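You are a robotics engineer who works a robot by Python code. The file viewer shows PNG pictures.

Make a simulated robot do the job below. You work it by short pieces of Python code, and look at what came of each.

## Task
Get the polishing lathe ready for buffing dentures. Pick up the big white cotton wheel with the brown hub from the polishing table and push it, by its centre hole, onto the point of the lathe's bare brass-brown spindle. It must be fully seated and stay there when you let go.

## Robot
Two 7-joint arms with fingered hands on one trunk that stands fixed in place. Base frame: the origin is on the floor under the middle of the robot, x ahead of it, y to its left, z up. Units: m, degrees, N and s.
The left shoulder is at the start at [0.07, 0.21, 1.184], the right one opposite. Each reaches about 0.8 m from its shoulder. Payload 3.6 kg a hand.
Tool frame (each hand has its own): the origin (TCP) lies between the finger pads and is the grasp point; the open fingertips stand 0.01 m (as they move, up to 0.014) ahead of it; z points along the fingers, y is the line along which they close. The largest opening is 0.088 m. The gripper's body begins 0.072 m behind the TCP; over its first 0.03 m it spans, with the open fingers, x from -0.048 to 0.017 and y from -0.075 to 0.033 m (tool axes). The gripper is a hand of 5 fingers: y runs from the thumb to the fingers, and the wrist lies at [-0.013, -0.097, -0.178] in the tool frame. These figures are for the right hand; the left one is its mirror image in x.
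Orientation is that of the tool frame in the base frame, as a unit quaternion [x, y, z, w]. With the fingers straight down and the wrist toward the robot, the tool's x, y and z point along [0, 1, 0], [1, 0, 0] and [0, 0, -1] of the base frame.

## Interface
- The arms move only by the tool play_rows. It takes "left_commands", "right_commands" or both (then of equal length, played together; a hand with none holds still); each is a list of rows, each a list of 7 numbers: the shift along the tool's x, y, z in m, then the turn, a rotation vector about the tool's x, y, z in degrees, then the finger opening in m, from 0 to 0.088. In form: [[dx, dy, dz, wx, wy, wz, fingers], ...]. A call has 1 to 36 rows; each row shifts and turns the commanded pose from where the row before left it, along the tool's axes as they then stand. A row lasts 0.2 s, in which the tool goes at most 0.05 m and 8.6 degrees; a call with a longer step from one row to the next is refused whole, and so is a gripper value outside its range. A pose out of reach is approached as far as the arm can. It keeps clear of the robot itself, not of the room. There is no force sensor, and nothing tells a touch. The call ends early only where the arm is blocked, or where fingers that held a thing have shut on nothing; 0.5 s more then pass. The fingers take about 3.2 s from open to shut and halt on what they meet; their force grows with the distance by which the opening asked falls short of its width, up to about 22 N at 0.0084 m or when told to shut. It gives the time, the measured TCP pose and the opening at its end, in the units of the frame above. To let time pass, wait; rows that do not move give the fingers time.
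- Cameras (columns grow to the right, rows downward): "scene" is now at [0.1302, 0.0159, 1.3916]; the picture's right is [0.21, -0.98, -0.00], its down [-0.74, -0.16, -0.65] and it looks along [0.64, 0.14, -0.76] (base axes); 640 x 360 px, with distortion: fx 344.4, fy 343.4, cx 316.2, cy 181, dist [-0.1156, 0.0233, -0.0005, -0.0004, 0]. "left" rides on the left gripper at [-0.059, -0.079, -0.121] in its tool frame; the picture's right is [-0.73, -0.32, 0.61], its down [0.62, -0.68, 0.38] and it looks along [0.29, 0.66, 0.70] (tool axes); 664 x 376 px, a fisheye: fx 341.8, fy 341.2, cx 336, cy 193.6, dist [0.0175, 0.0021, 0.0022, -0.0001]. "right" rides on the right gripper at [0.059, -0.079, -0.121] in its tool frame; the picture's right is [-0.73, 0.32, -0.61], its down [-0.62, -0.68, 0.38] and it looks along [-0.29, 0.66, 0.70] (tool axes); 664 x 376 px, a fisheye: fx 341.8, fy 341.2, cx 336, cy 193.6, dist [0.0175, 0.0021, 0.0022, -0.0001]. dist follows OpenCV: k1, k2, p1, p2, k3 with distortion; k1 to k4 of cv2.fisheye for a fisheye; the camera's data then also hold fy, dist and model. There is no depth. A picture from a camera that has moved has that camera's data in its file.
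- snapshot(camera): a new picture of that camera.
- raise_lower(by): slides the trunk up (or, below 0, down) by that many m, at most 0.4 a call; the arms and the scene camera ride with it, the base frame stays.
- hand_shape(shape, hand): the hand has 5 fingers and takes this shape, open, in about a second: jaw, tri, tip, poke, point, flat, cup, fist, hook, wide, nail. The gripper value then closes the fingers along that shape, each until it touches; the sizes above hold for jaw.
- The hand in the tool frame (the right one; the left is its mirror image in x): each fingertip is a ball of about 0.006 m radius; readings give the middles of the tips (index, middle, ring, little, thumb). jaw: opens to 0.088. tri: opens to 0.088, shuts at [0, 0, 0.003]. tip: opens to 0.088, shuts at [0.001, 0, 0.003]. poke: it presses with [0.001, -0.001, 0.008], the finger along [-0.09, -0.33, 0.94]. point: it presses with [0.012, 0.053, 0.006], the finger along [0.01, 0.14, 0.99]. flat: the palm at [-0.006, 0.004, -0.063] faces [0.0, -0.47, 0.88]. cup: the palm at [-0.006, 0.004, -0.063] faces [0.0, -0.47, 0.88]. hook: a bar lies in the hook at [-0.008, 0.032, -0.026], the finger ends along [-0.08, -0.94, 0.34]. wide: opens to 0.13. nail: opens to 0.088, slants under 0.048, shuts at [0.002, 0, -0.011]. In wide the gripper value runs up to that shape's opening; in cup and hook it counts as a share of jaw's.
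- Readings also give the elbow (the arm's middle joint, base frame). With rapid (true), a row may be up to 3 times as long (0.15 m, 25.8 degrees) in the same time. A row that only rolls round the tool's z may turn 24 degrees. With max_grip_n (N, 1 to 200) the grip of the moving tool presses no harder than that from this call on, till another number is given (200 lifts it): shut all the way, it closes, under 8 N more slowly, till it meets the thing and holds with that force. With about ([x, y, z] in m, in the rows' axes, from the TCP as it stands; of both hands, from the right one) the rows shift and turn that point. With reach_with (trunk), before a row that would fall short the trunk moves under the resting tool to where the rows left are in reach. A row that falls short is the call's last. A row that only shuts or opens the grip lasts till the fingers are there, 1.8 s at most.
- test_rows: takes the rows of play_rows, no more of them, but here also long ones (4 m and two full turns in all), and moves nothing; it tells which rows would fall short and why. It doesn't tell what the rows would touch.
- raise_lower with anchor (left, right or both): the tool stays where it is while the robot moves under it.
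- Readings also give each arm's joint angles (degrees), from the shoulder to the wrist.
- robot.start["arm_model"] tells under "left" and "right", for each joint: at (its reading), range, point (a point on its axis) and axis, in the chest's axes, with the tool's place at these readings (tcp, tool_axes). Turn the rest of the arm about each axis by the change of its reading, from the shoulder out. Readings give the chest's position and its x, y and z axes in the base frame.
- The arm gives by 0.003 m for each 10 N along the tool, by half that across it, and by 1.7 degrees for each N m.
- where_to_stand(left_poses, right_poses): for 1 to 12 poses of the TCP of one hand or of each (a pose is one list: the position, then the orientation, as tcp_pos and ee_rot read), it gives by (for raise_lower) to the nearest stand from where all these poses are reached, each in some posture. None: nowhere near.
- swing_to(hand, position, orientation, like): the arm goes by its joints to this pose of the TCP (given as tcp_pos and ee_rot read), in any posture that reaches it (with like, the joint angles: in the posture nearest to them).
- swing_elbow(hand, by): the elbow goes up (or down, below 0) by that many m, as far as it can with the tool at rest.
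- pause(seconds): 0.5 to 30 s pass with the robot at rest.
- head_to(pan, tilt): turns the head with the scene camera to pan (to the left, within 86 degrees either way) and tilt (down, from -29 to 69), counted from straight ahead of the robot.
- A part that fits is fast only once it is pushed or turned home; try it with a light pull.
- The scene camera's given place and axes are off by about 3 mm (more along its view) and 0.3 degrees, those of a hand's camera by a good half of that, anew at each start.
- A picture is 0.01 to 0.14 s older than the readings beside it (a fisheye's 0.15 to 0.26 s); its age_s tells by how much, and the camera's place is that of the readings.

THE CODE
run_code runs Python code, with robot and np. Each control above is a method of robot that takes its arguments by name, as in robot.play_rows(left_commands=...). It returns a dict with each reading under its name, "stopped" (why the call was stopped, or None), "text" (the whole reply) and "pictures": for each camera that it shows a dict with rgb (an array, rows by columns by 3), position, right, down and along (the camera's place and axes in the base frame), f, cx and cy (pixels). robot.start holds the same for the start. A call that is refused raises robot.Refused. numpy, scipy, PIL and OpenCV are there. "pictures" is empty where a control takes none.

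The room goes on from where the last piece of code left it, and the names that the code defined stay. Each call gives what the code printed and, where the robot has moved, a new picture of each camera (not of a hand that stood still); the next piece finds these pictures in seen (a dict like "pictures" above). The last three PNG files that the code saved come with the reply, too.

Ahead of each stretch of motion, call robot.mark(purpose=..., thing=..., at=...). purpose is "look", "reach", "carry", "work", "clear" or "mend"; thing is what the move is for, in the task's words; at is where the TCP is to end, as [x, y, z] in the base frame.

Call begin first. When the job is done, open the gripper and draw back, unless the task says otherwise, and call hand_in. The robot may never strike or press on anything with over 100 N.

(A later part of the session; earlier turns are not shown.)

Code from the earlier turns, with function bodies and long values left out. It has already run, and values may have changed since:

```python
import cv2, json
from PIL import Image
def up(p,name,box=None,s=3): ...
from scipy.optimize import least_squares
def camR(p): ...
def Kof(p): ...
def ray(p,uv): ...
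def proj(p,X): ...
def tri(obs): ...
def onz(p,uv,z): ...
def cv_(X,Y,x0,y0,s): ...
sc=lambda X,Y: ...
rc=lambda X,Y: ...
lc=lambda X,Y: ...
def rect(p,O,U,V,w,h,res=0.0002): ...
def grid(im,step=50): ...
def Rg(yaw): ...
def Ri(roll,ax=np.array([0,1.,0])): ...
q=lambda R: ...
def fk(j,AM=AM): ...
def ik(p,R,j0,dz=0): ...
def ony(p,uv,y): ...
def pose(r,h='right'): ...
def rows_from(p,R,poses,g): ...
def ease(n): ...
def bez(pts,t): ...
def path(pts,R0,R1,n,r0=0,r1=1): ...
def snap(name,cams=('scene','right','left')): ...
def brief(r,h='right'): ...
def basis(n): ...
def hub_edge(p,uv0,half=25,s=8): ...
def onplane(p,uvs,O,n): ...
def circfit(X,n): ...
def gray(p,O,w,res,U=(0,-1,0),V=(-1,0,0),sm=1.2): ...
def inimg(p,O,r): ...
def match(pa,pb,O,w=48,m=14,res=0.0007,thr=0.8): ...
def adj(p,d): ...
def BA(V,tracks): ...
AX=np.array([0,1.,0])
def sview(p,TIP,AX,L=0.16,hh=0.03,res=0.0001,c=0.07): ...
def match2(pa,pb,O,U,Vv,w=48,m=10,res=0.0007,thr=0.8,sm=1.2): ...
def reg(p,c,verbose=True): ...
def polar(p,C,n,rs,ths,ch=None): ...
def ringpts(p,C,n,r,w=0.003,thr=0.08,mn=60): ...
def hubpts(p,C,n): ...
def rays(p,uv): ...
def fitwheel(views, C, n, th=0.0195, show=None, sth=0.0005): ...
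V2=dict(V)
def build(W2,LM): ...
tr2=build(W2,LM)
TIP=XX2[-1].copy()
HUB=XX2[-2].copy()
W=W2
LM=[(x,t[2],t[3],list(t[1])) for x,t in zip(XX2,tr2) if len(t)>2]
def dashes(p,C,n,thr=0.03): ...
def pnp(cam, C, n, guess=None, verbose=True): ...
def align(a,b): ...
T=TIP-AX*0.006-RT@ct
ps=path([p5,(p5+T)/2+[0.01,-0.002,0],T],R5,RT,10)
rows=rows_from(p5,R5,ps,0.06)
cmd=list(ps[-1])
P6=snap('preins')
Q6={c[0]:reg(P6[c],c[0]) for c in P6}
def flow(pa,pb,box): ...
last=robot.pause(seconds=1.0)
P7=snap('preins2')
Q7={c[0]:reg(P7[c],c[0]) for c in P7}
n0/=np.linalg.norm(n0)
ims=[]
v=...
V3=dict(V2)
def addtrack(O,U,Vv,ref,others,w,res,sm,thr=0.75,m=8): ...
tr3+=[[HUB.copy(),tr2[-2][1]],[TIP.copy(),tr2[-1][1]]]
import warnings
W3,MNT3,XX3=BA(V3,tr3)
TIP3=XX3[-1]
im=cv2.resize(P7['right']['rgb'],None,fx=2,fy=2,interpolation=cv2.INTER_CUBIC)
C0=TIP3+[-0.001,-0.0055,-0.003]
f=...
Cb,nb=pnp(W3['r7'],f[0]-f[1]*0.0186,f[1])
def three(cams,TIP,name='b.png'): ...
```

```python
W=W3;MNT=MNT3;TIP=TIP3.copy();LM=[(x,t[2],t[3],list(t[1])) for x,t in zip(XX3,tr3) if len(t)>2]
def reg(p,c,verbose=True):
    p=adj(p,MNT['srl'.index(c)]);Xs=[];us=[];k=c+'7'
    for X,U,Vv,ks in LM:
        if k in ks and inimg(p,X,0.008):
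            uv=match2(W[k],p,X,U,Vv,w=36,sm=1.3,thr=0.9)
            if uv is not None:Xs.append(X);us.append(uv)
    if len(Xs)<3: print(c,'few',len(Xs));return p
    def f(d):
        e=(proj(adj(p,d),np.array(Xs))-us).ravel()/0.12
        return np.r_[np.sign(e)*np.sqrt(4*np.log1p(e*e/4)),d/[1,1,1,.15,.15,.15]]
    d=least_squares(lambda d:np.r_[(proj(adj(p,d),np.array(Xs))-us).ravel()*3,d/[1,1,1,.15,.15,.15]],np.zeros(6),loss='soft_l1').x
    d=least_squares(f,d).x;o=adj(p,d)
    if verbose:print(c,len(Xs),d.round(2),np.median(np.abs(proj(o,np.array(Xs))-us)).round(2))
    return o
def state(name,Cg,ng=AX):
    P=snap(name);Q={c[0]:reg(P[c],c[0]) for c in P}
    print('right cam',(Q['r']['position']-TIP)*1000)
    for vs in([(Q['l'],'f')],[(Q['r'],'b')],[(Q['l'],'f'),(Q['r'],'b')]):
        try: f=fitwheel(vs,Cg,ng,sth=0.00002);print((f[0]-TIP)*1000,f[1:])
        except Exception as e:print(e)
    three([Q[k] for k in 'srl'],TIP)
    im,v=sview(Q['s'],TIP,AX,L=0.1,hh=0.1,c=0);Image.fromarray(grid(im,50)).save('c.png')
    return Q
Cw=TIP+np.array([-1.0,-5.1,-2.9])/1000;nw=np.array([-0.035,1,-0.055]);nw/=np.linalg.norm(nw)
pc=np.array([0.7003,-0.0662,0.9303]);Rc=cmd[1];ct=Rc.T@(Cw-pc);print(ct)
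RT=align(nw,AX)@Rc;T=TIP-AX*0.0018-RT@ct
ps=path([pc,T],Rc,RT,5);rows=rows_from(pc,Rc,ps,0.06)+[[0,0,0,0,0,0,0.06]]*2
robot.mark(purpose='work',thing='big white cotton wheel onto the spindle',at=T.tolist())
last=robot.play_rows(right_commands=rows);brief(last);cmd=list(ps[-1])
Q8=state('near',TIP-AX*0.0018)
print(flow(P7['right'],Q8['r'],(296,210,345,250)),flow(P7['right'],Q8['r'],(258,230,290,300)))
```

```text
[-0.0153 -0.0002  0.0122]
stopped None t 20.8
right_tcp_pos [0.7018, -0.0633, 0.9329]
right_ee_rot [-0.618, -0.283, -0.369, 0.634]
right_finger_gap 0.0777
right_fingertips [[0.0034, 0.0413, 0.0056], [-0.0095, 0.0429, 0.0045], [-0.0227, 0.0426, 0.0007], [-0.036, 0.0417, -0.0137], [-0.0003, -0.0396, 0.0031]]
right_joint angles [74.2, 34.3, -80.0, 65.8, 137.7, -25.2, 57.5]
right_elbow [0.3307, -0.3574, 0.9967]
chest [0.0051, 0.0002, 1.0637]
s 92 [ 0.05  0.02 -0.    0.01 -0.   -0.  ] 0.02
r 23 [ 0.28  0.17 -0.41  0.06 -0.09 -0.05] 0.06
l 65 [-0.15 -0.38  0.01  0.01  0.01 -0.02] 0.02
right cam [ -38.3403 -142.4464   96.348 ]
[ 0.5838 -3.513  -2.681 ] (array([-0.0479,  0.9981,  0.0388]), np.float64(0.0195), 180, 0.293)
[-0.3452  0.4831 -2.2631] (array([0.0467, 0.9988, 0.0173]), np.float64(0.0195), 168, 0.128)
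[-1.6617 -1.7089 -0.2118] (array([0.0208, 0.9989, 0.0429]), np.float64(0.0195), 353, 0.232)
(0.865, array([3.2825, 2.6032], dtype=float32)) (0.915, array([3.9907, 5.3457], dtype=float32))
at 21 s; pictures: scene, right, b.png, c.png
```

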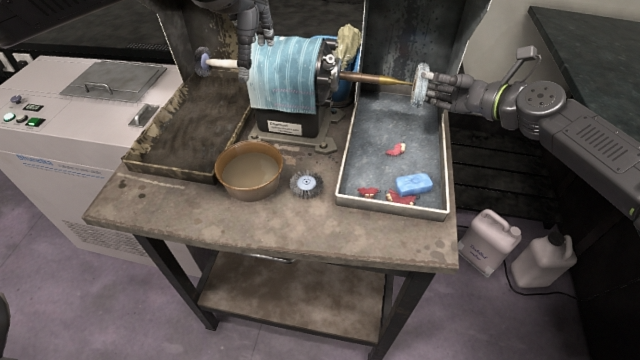

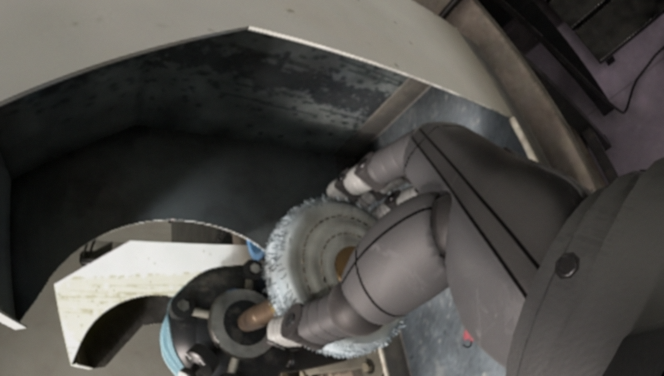

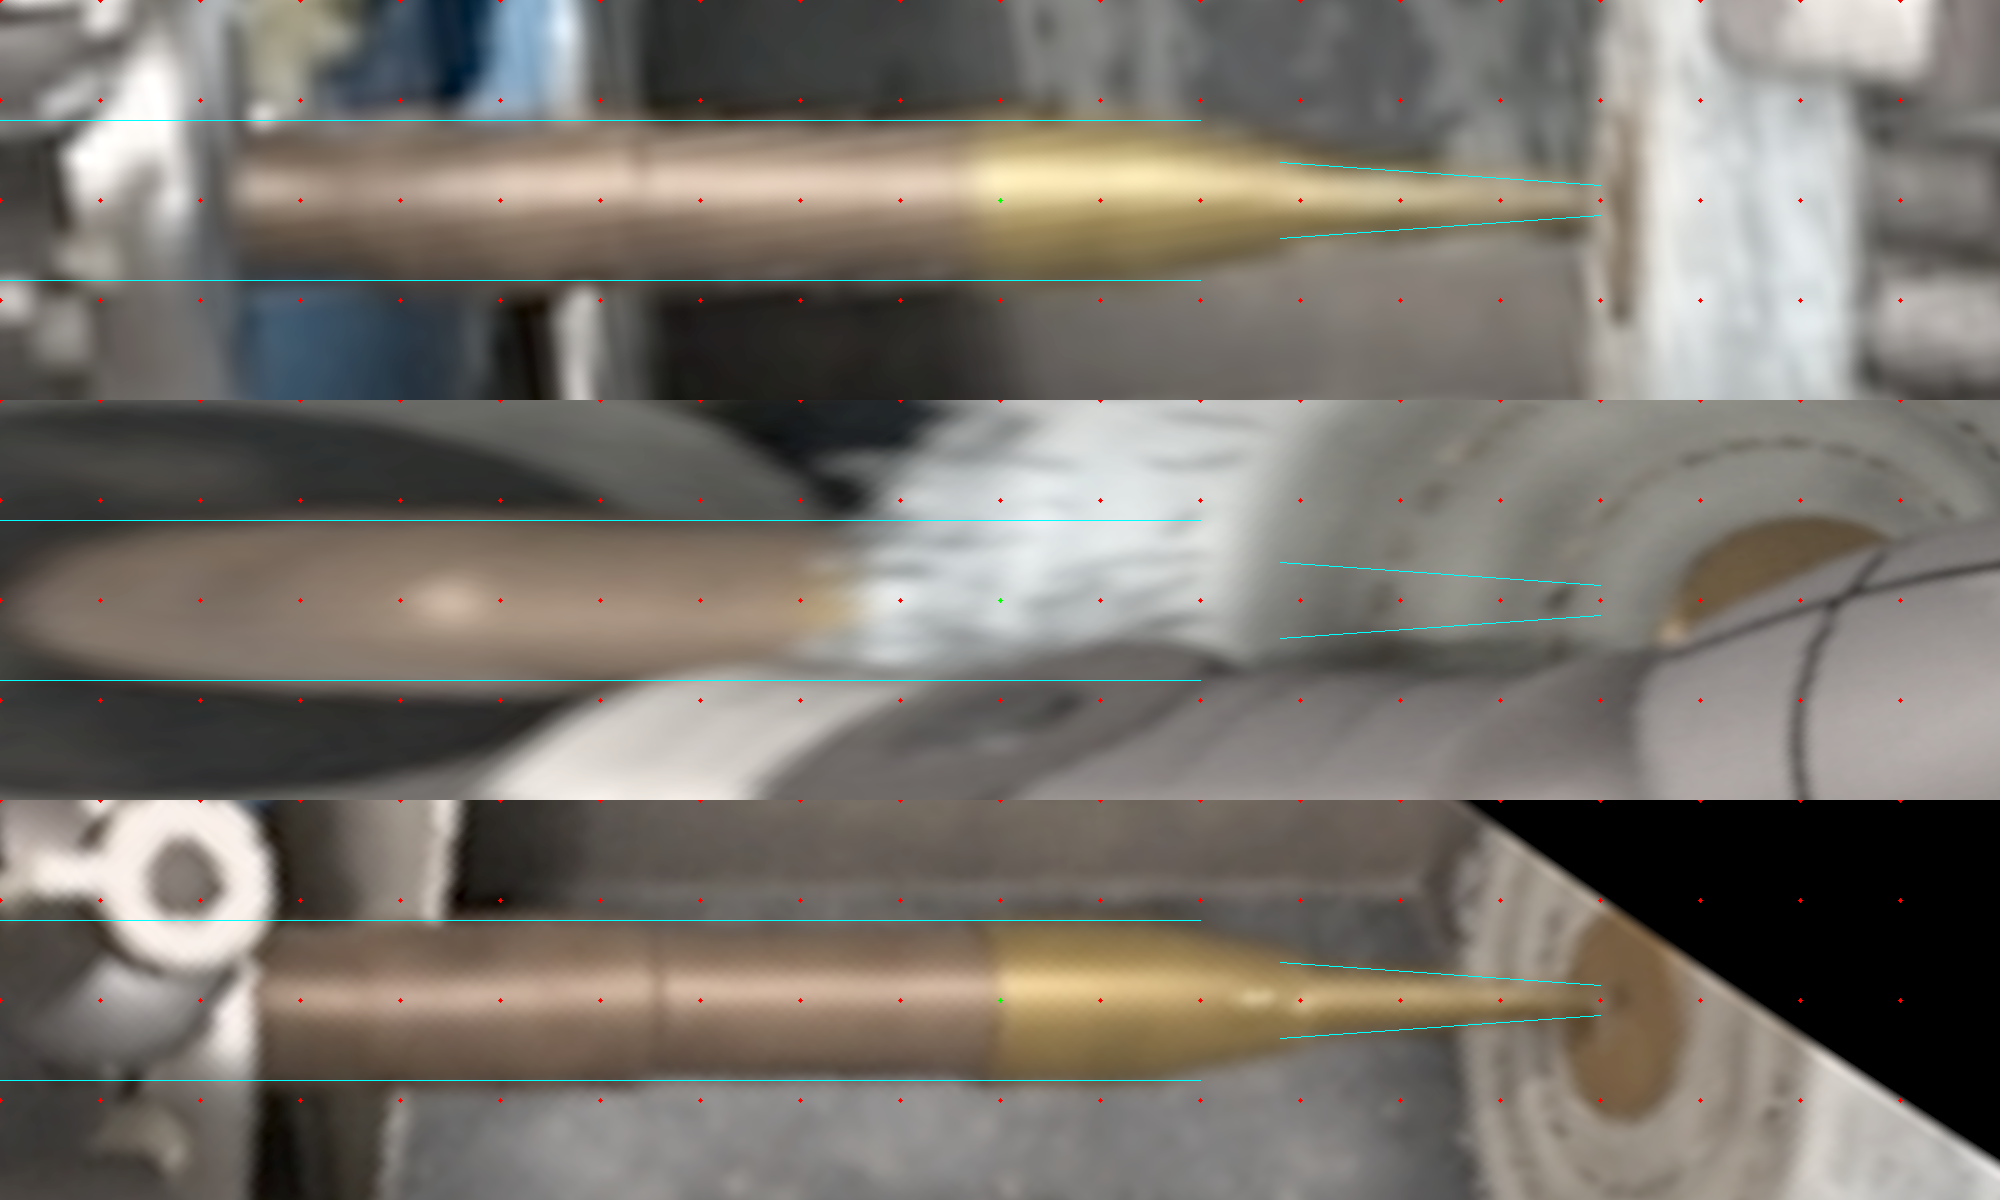

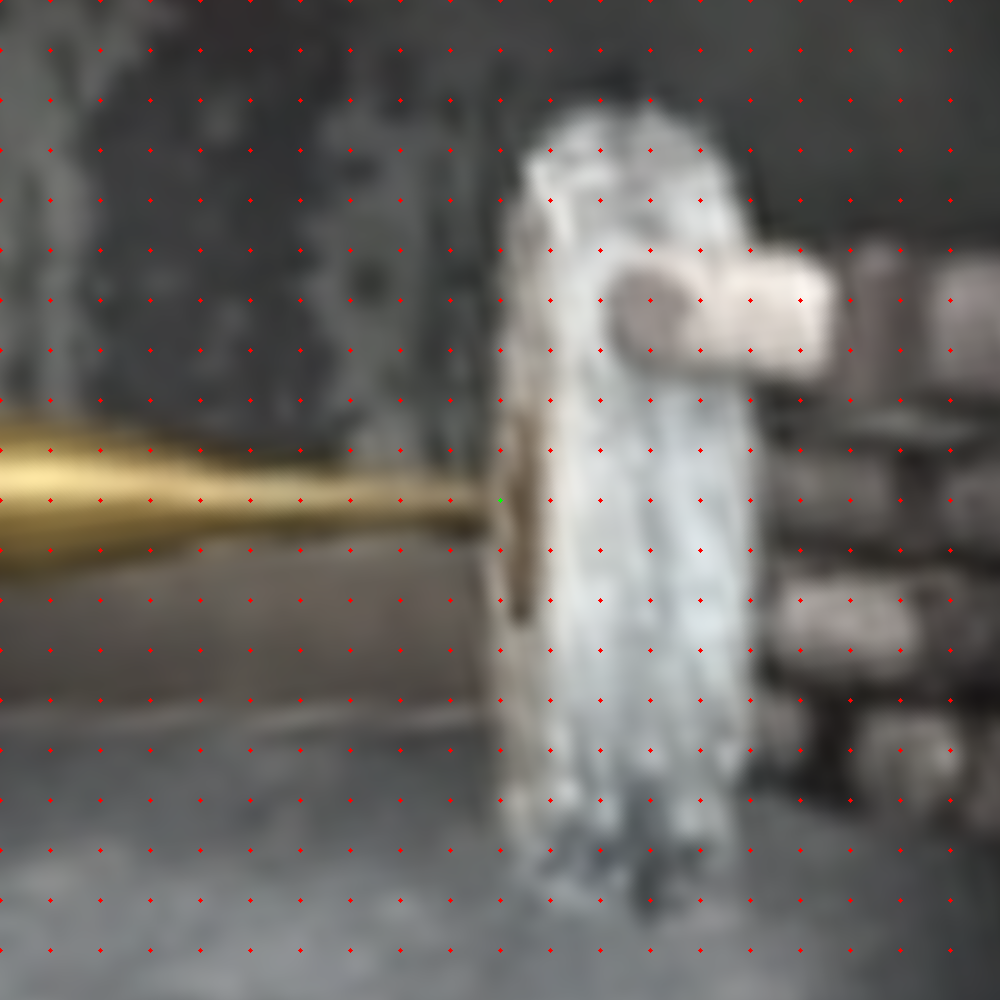

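```python
def steps(ds,g=0.06):
    global cmd,last
    rows=[]
    for i,d in enumerate(ds):
        d=np.array(d)/1000;rows.append([*map(float,cmd[1].T@d),0,0,0,g[i] if hasattr(g,'__len__') else g]);cmd[0]=cmd[0]+d
    last=robot.play_rows(right_commands=rows);brief(last);print('cmd',cmd[0])
robot.mark(purpose='work',thing='big white cotton wheel onto the spindle',at=(cmd[0]+[0.0016,0.006,0.0011]).tolist())
steps([[1.6,0,1.1],[0,0.5,0],[0,1.5,0],[0,2,0],[0,2,0]])
Q9=state('enter',TIP+AX*0.003)
print(flow(Q8['r'],Q9['r'],(296,210,345,250)),flow(Q8['r'],Q9['r'],(262,230,290,300)))
```

```text
stopped None t 22.4
right_tcp_pos [0.7035, -0.0571, 0.9348]
right_ee_rot [-0.619, -0.282, -0.368, 0.634]
right_finger_gap 0.0779
right_fingertips [[0.0046, 0.042, 0.0049], [-0.0091, 0.0441, 0.0045], [-0.0227, 0.0426, 0.0007], [-0.036, 0.0417, -0.0137], [-0.0003, -0.0396, 0.0031]]
right_joint angles [74.5, 33.3, -80.3, 65.2, 137.3, -25.0, 58.1]
right_elbow [0.335, -0.3547, 0.9957]
chest [0.0051, 0.0002, 1.0637]
cmd [ 0.7024 -0.0578  0.9336]
s 89 [ 0.02 -0.16 -0.08 -0.01  0.   -0.  ] 0.02
r 21 [-0.5  -1.61 -1.53  0.11  0.04 -0.03] 0.08
l 65 [-0.08 -0.33 -0.07  0.01 -0.01 -0.01] 0.03
right cam [ -35.6987 -136.2676   97.4767]
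[ 4.6044  0.6028 -4.7263] (array([-0.0345,  0.9986,  0.0398]), np.float64(0.0195), 200, 0.286)
[ 0.7203  5.0454 -1.3691] (array([ 0.0128,  0.9999, -0.0001]), np.float64(0.0195), 165, 0.095)
[ 0.1526  4.003  -0.0747] (array([0.0055, 0.9998, 0.0216]), np.float64(0.0195), 365, 0.188)
(0.96, array([-0.0794,  0.0097], dtype=float32)) (0.948, array([0.2729, 0.6081], dtype=float32))
at 22 s; pictures: scene, right, b.png, c.png
```

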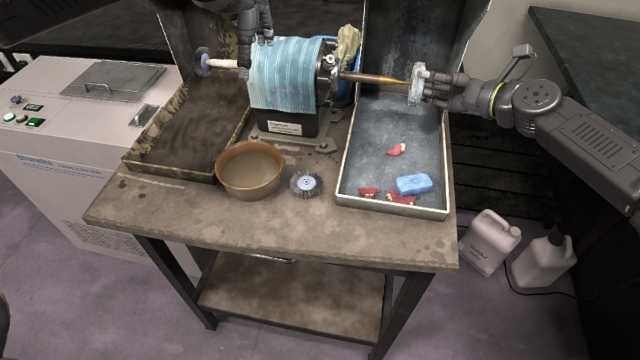

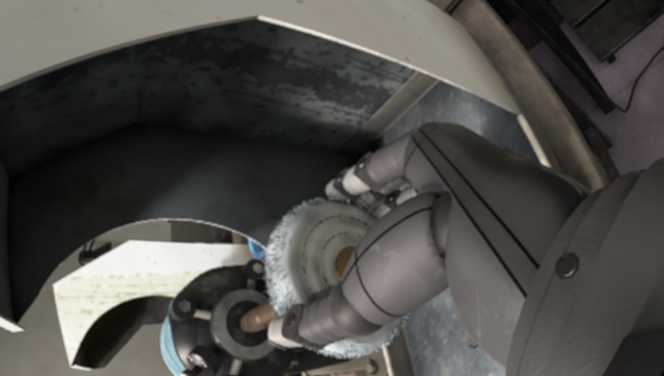

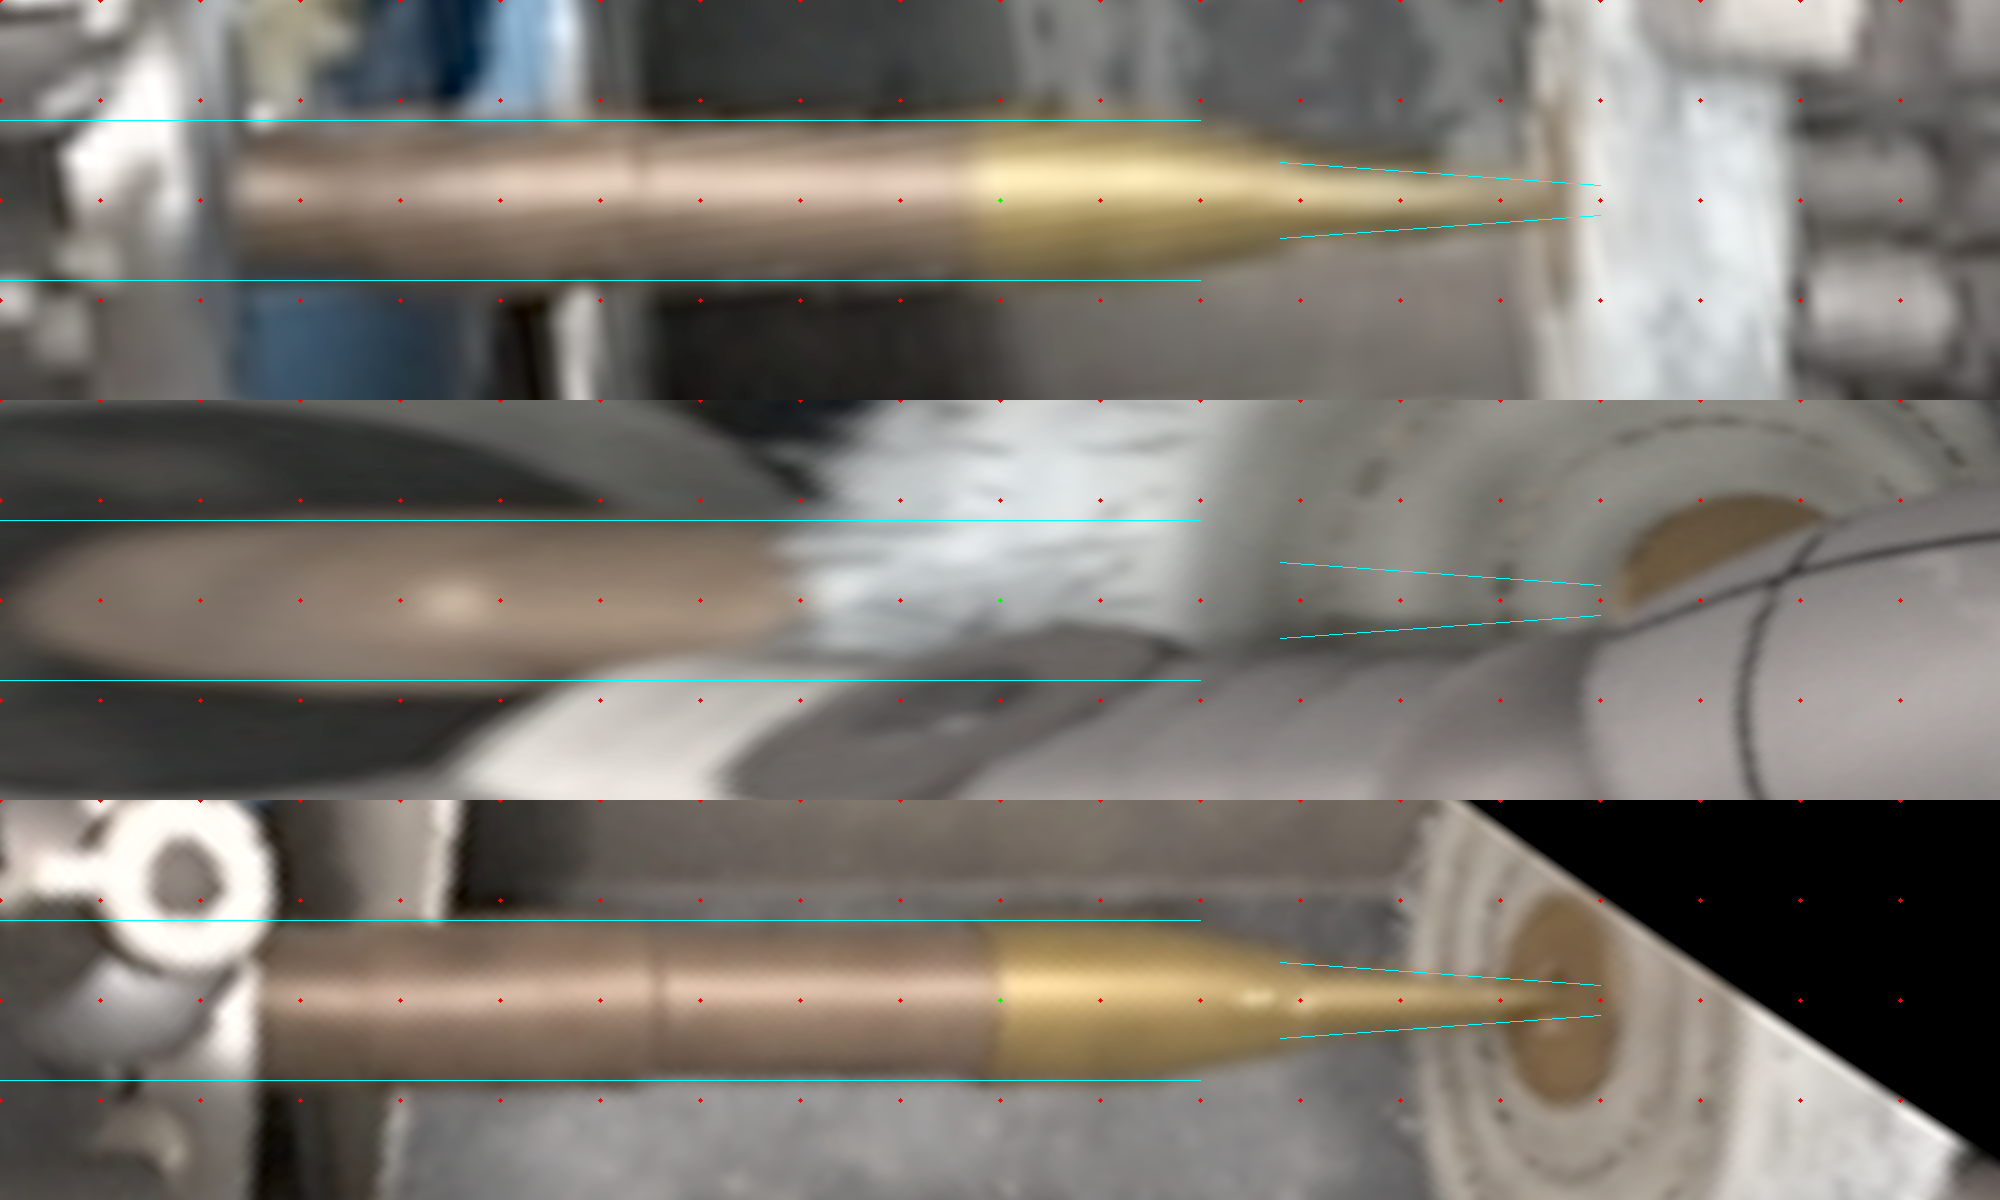

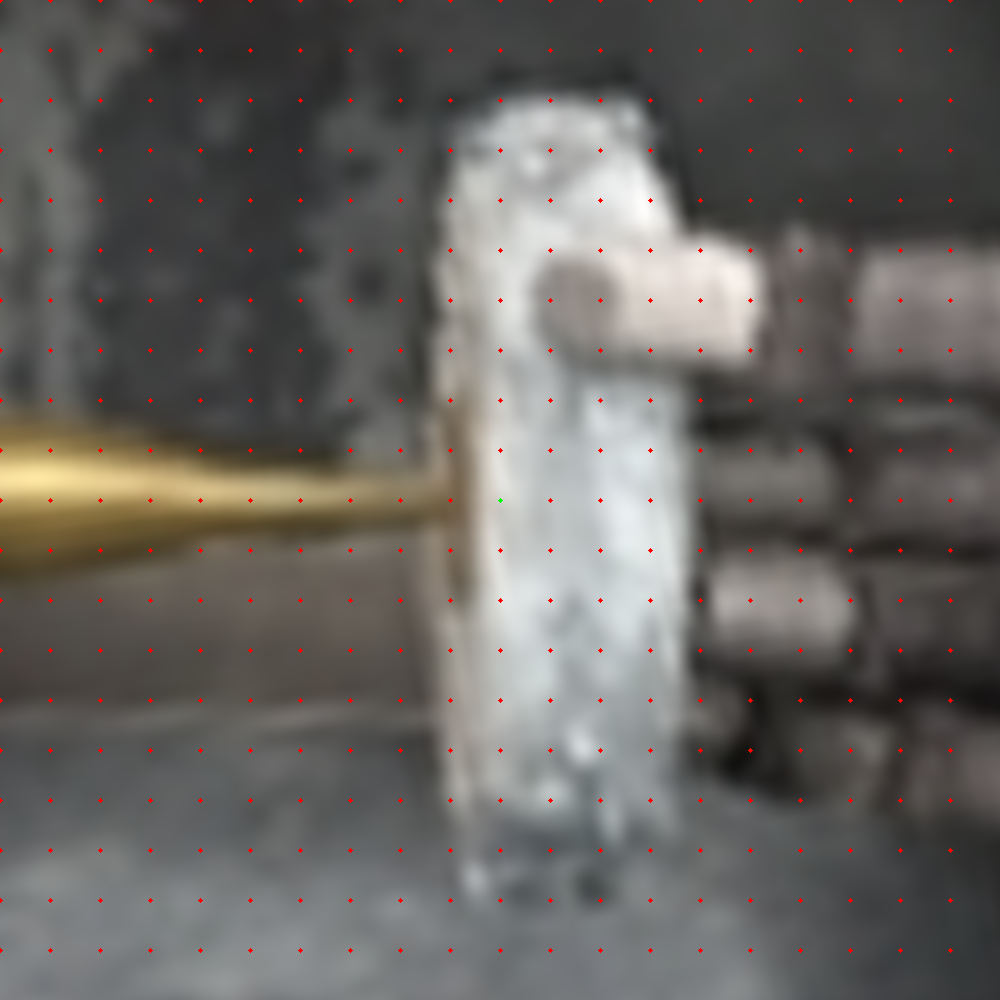

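```python
robot.mark(purpose='work',thing='big white cotton wheel onto the spindle',at=(cmd[0]+[0,0.015,0]).tolist())
steps([[0,2.5,0]]*6)
Q10=state('push1',TIP+AX*0.018)
print(flow(Q9['r'],Q10['r'],(296,210,345,250)),flow(Q9['r'],Q10['r'],(262,230,290,300)))
```

```text
stopped None t 24.0
right_tcp_pos [0.7053, -0.0421, 0.9338]
right_ee_rot [-0.618, -0.282, -0.369, 0.635]
right_finger_gap 0.0779
right_fingertips [[0.0046, 0.042, 0.0049], [-0.0091, 0.0441, 0.0045], [-0.0227, 0.0426, 0.0007], [-0.036, 0.0417, -0.0137], [-0.0003, -0.0396, 0.0031]]
right_joint angles [74.9, 31.6, -81.1, 64.8, 136.4, -23.6, 59.5]
right_elbow [0.3355, -0.3465, 0.9968]
chest [0.0052, 0.0003, 1.0637]
cmd [ 0.7024 -0.0428  0.9336]
s 83 [ 0.08 -0.2  -0.16 -0.02 -0.01 -0.  ] 0.02
r 18 [ 0.6  -0.59 -0.88 -0.04 -0.1  -0.05] 0.05
l 61 [-0.17 -0.39 -0.12  0.01 -0.01 -0.02] 0.03
right cam [ -34.4402 -122.1158   96.6253]
[ 2.858  17.2293 -2.2852] (array([-0.0393,  0.9955,  0.0867]), np.float64(0.0195), 201, 0.227)
[ 1.9974 19.9195 -2.0891] (array([0.0153, 0.9999, 0.0053]), np.float64(0.0195), 168, 0.136)
[ 1.1938 18.5624 -0.7845] (array([0.0006, 0.9997, 0.0225]), np.float64(0.0195), 380, 0.221)
(0.951, array([-0.1467, -0.045 ], dtype=float32)) (0.956, array([0.0496, 0.153 ], dtype=float32))
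at 24 s; pictures: scene, right, b.png, c.png
```

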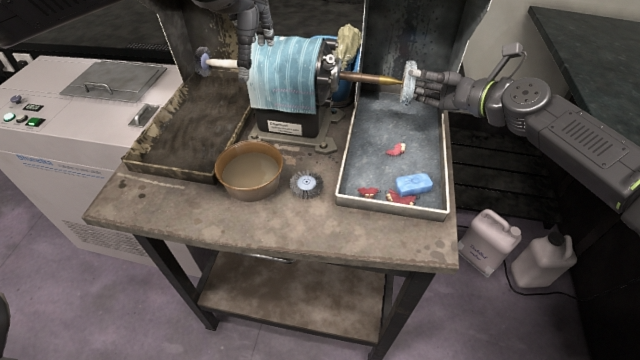

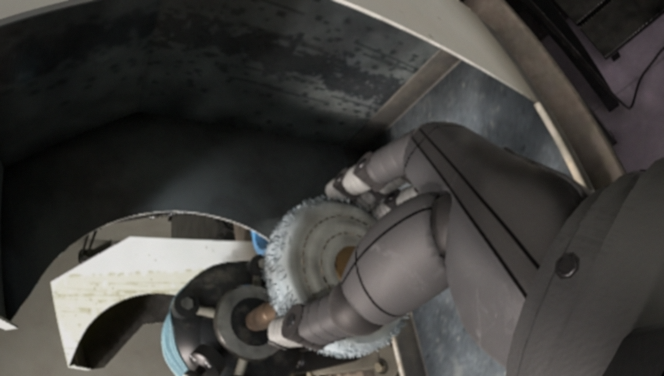

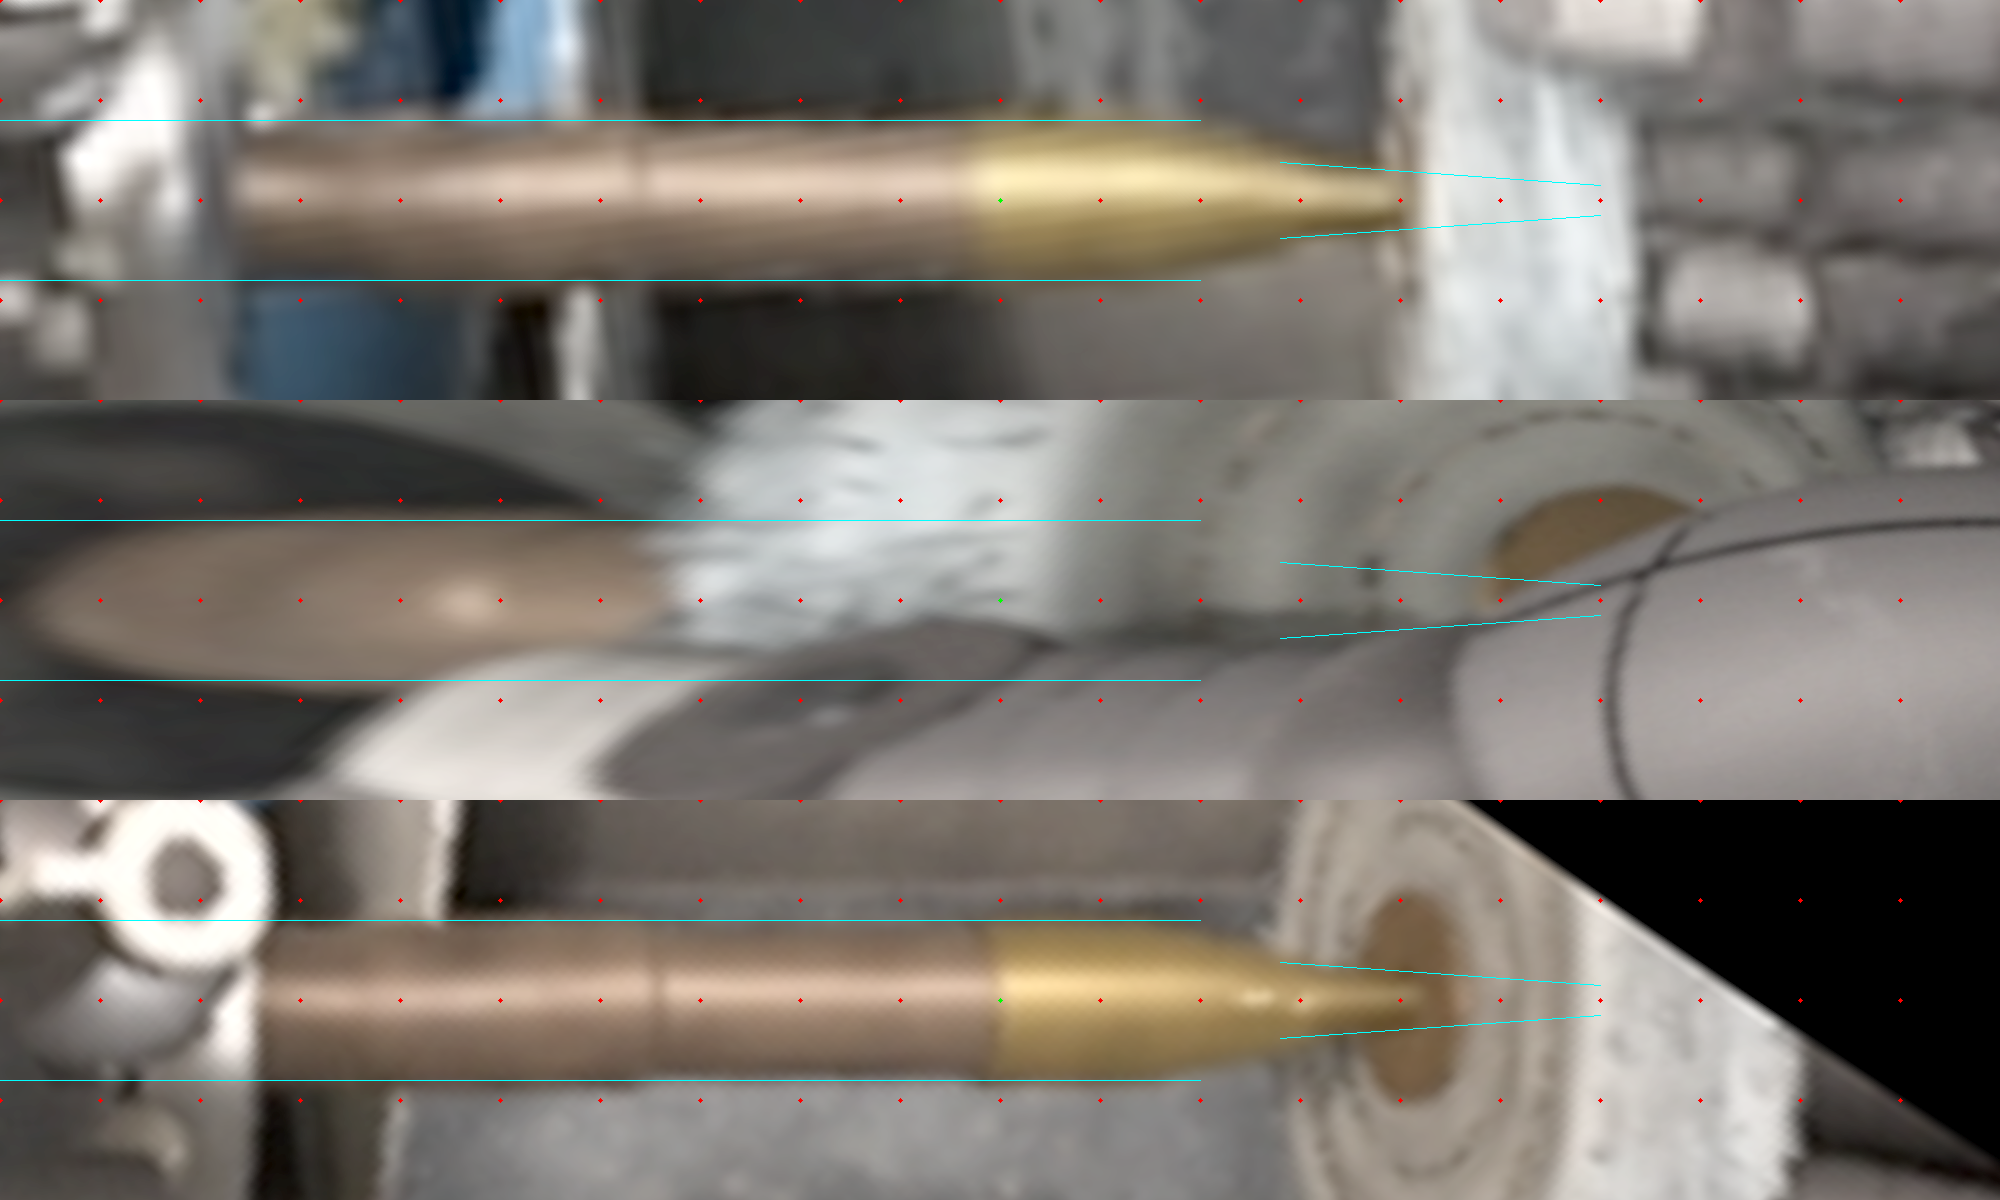

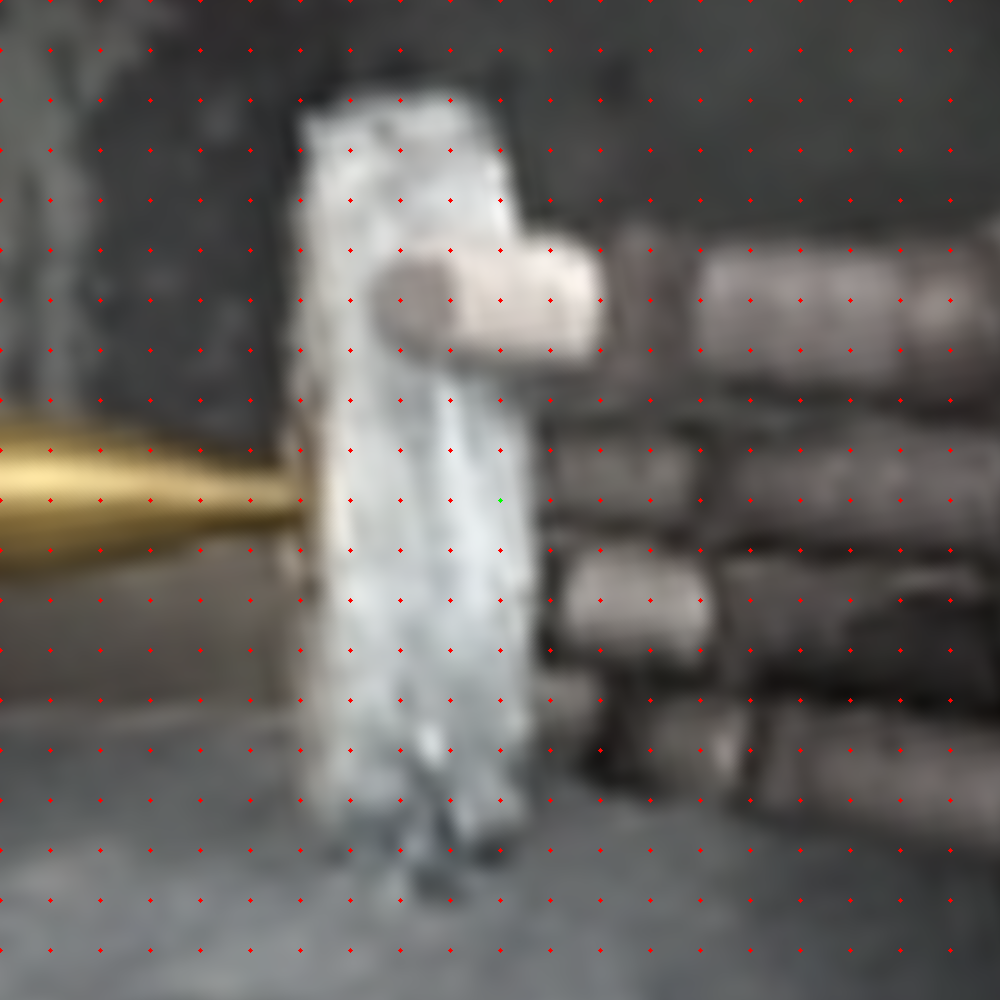

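```python
robot.mark(purpose='work',thing='big white cotton wheel onto the spindle',at=(cmd[0]+[0,0.008,0]).tolist())
steps([[-0.15,2,0.1]]*4)
Q11=state('push2',TIP+AX*0.024)
print(flow(Q10['r'],Q11['r'],(296,210,345,250)),flow(Q10['r'],Q11['r'],(262,230,290,300)))
```

```text
stopped None t 25.5
right_tcp_pos [0.7026, -0.0335, 0.9351]
right_ee_rot [-0.619, -0.283, -0.368, 0.634]
right_finger_gap 0.0779
right_fingertips [[0.0046, 0.042, 0.0049], [-0.0091, 0.0441, 0.0045], [-0.0227, 0.0426, 0.0007], [-0.036, 0.0417, -0.0137], [-0.0003, -0.0396, 0.0031]]
right_joint angles [75.6, 31.2, -82.2, 65.7, 135.7, -22.3, 61.0]
right_elbow [0.3394, -0.3451, 0.9974]
chest [0.0051, 0.0003, 1.0637]
cmd [ 0.7018 -0.0348  0.934 ]
s 84 [ 0.38 -0.1  -0.14 -0.   -0.02  0.  ] 0.02
r 19 [ 1.05  0.37 -0.01 -0.04 -0.09 -0.07] 0.08
l 61 [-0.22 -0.33  0.02  0.01  0.01 -0.02] 0.03
right cam [ -36.7989 -112.883    98.4907]
[ 1.7432 26.266  -1.32  ] (array([-0.017 ,  0.9996,  0.0217]), np.float64(0.0195), 240, 0.334)
[-0.0817 29.0994 -0.2498] (array([0.0178, 0.9998, 0.0039]), np.float64(0.0195), 160, 0.144)
[-0.7632 27.8355  1.0726] (array([0.007 , 0.9997, 0.0214]), np.float64(0.0195), 394, 0.262)
(0.993, array([-0.0145, -0.021 ], dtype=float32)) (0.938, array([0.0749, 0.0758], dtype=float32))
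at 25 s; pictures: scene, right, b.png, c.png
```

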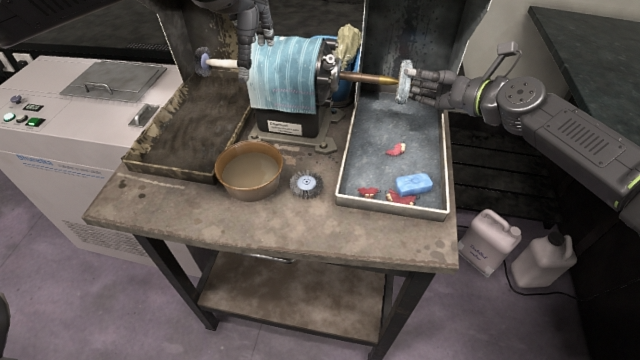

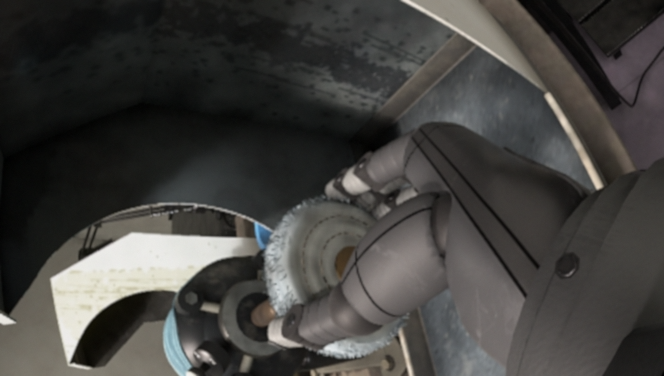

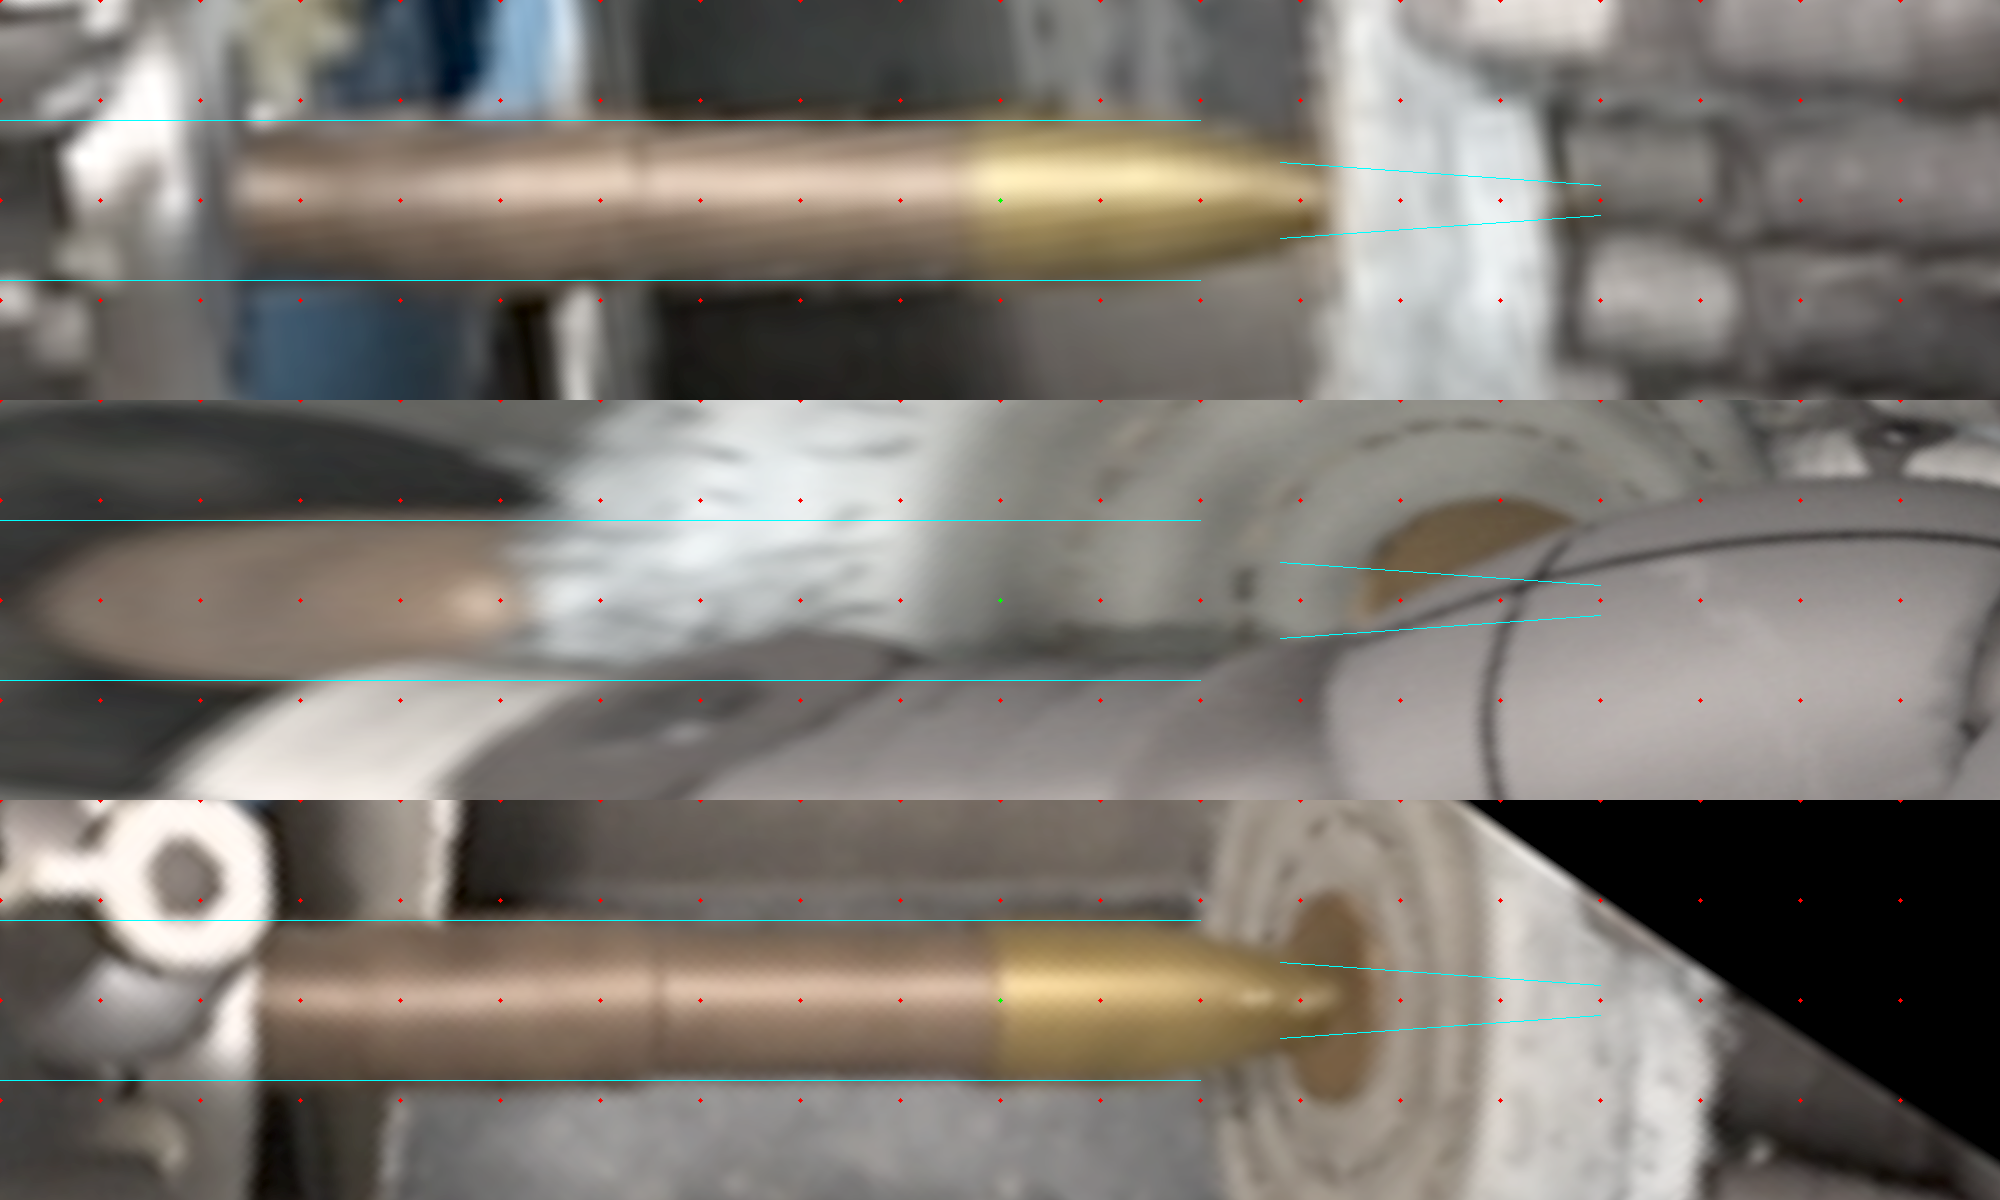

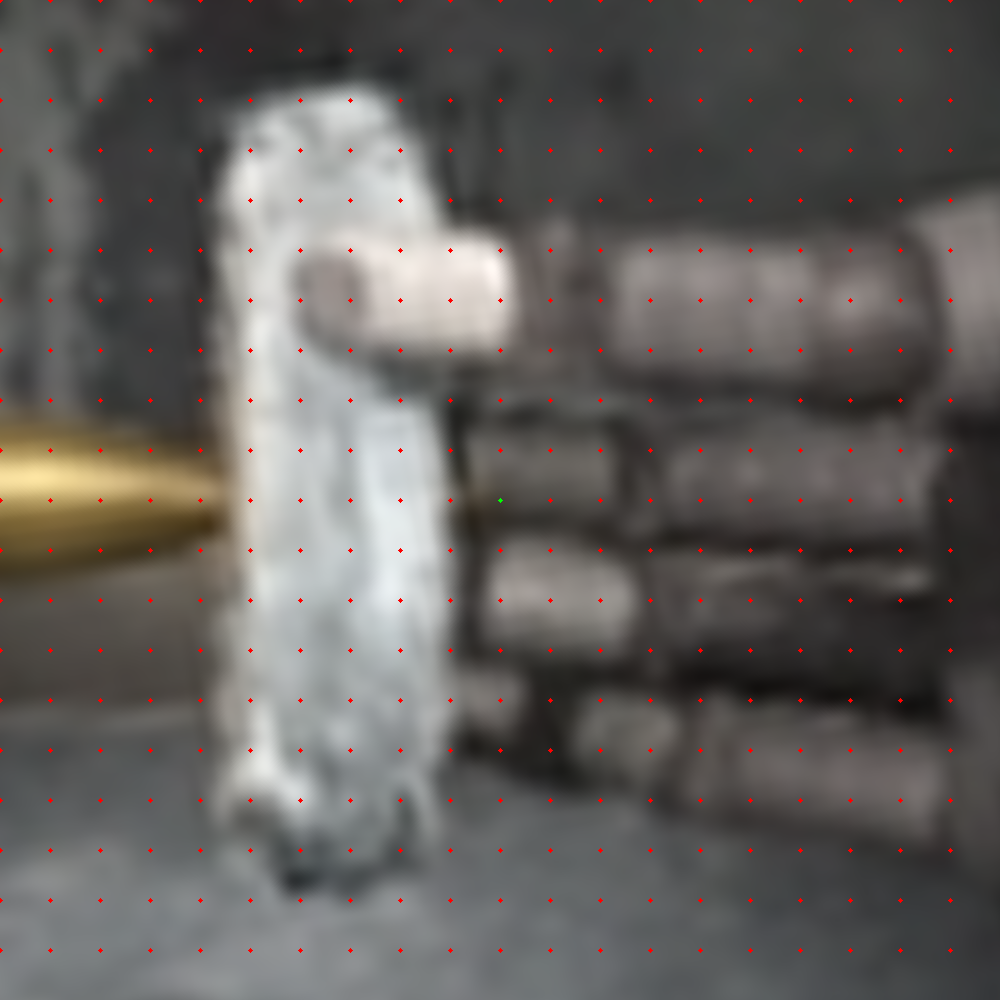

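```python
robot.mark(purpose='work',thing='big white cotton wheel onto the spindle',at=(cmd[0]+[0,0.008,0]).tolist())
steps([[0.05,1.6,-0.05]]*5)
Q12=state('push3',TIP+AX*0.031)
print(flow(Q11['r'],Q12['r'],(296,210,345,250)),flow(Q11['r'],Q12['r'],(262,230,290,300)))
```

```text
stopped None t 27.0
right_tcp_pos [0.7028, -0.0333, 0.9342]
right_ee_rot [-0.618, -0.282, -0.369, 0.635]
right_finger_gap 0.0774
right_fingertips [[0.0046, 0.042, 0.0049], [-0.0083, 0.0424, 0.0039], [-0.0233, 0.0443, 0.0014], [-0.036, 0.0417, -0.0137], [-0.0003, -0.0396, 0.0031]]
right_joint angles [76.3, 30.7, -83.6, 65.3, 137.3, -21.7, 60.3]
right_elbow [0.341, -0.341, 1.0034]
chest [0.003, -0.0015, 1.0642]
cmd [ 0.7021 -0.0268  0.9337]
s 82 [ 0.4   0.01 -0.04  0.01 -0.04  0.01] 0.04
r 20 [-0.37 -1.18  0.41 -0.06 -0.1  -0.06] 0.07
l 60 [ 0.72  0.57  0.23  0.07  0.04 -0.  ] 0.05
right cam [ -35.4673 -110.9703   96.9375]
[ 3.8418 26.9393 -3.6889] (array([-0.0462,  0.9968,  0.0645]), np.float64(0.0195), 244, 0.315)
[ 1.1155 30.7458 -1.8743] (array([0.0088, 1.    , 0.0006]), np.float64(0.0195), 166, 0.142)
[ 0.3101 29.1996 -0.305 ] (array([-0.0019,  0.9998,  0.0207]), np.float64(0.0195), 428, 0.263)
(0.954, array([ 0.7121, -0.1141], dtype=float32)) (0.978, array([0.6994, 0.1666], dtype=float32))
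at 27 s; pictures: scene, b.png, c.png
```

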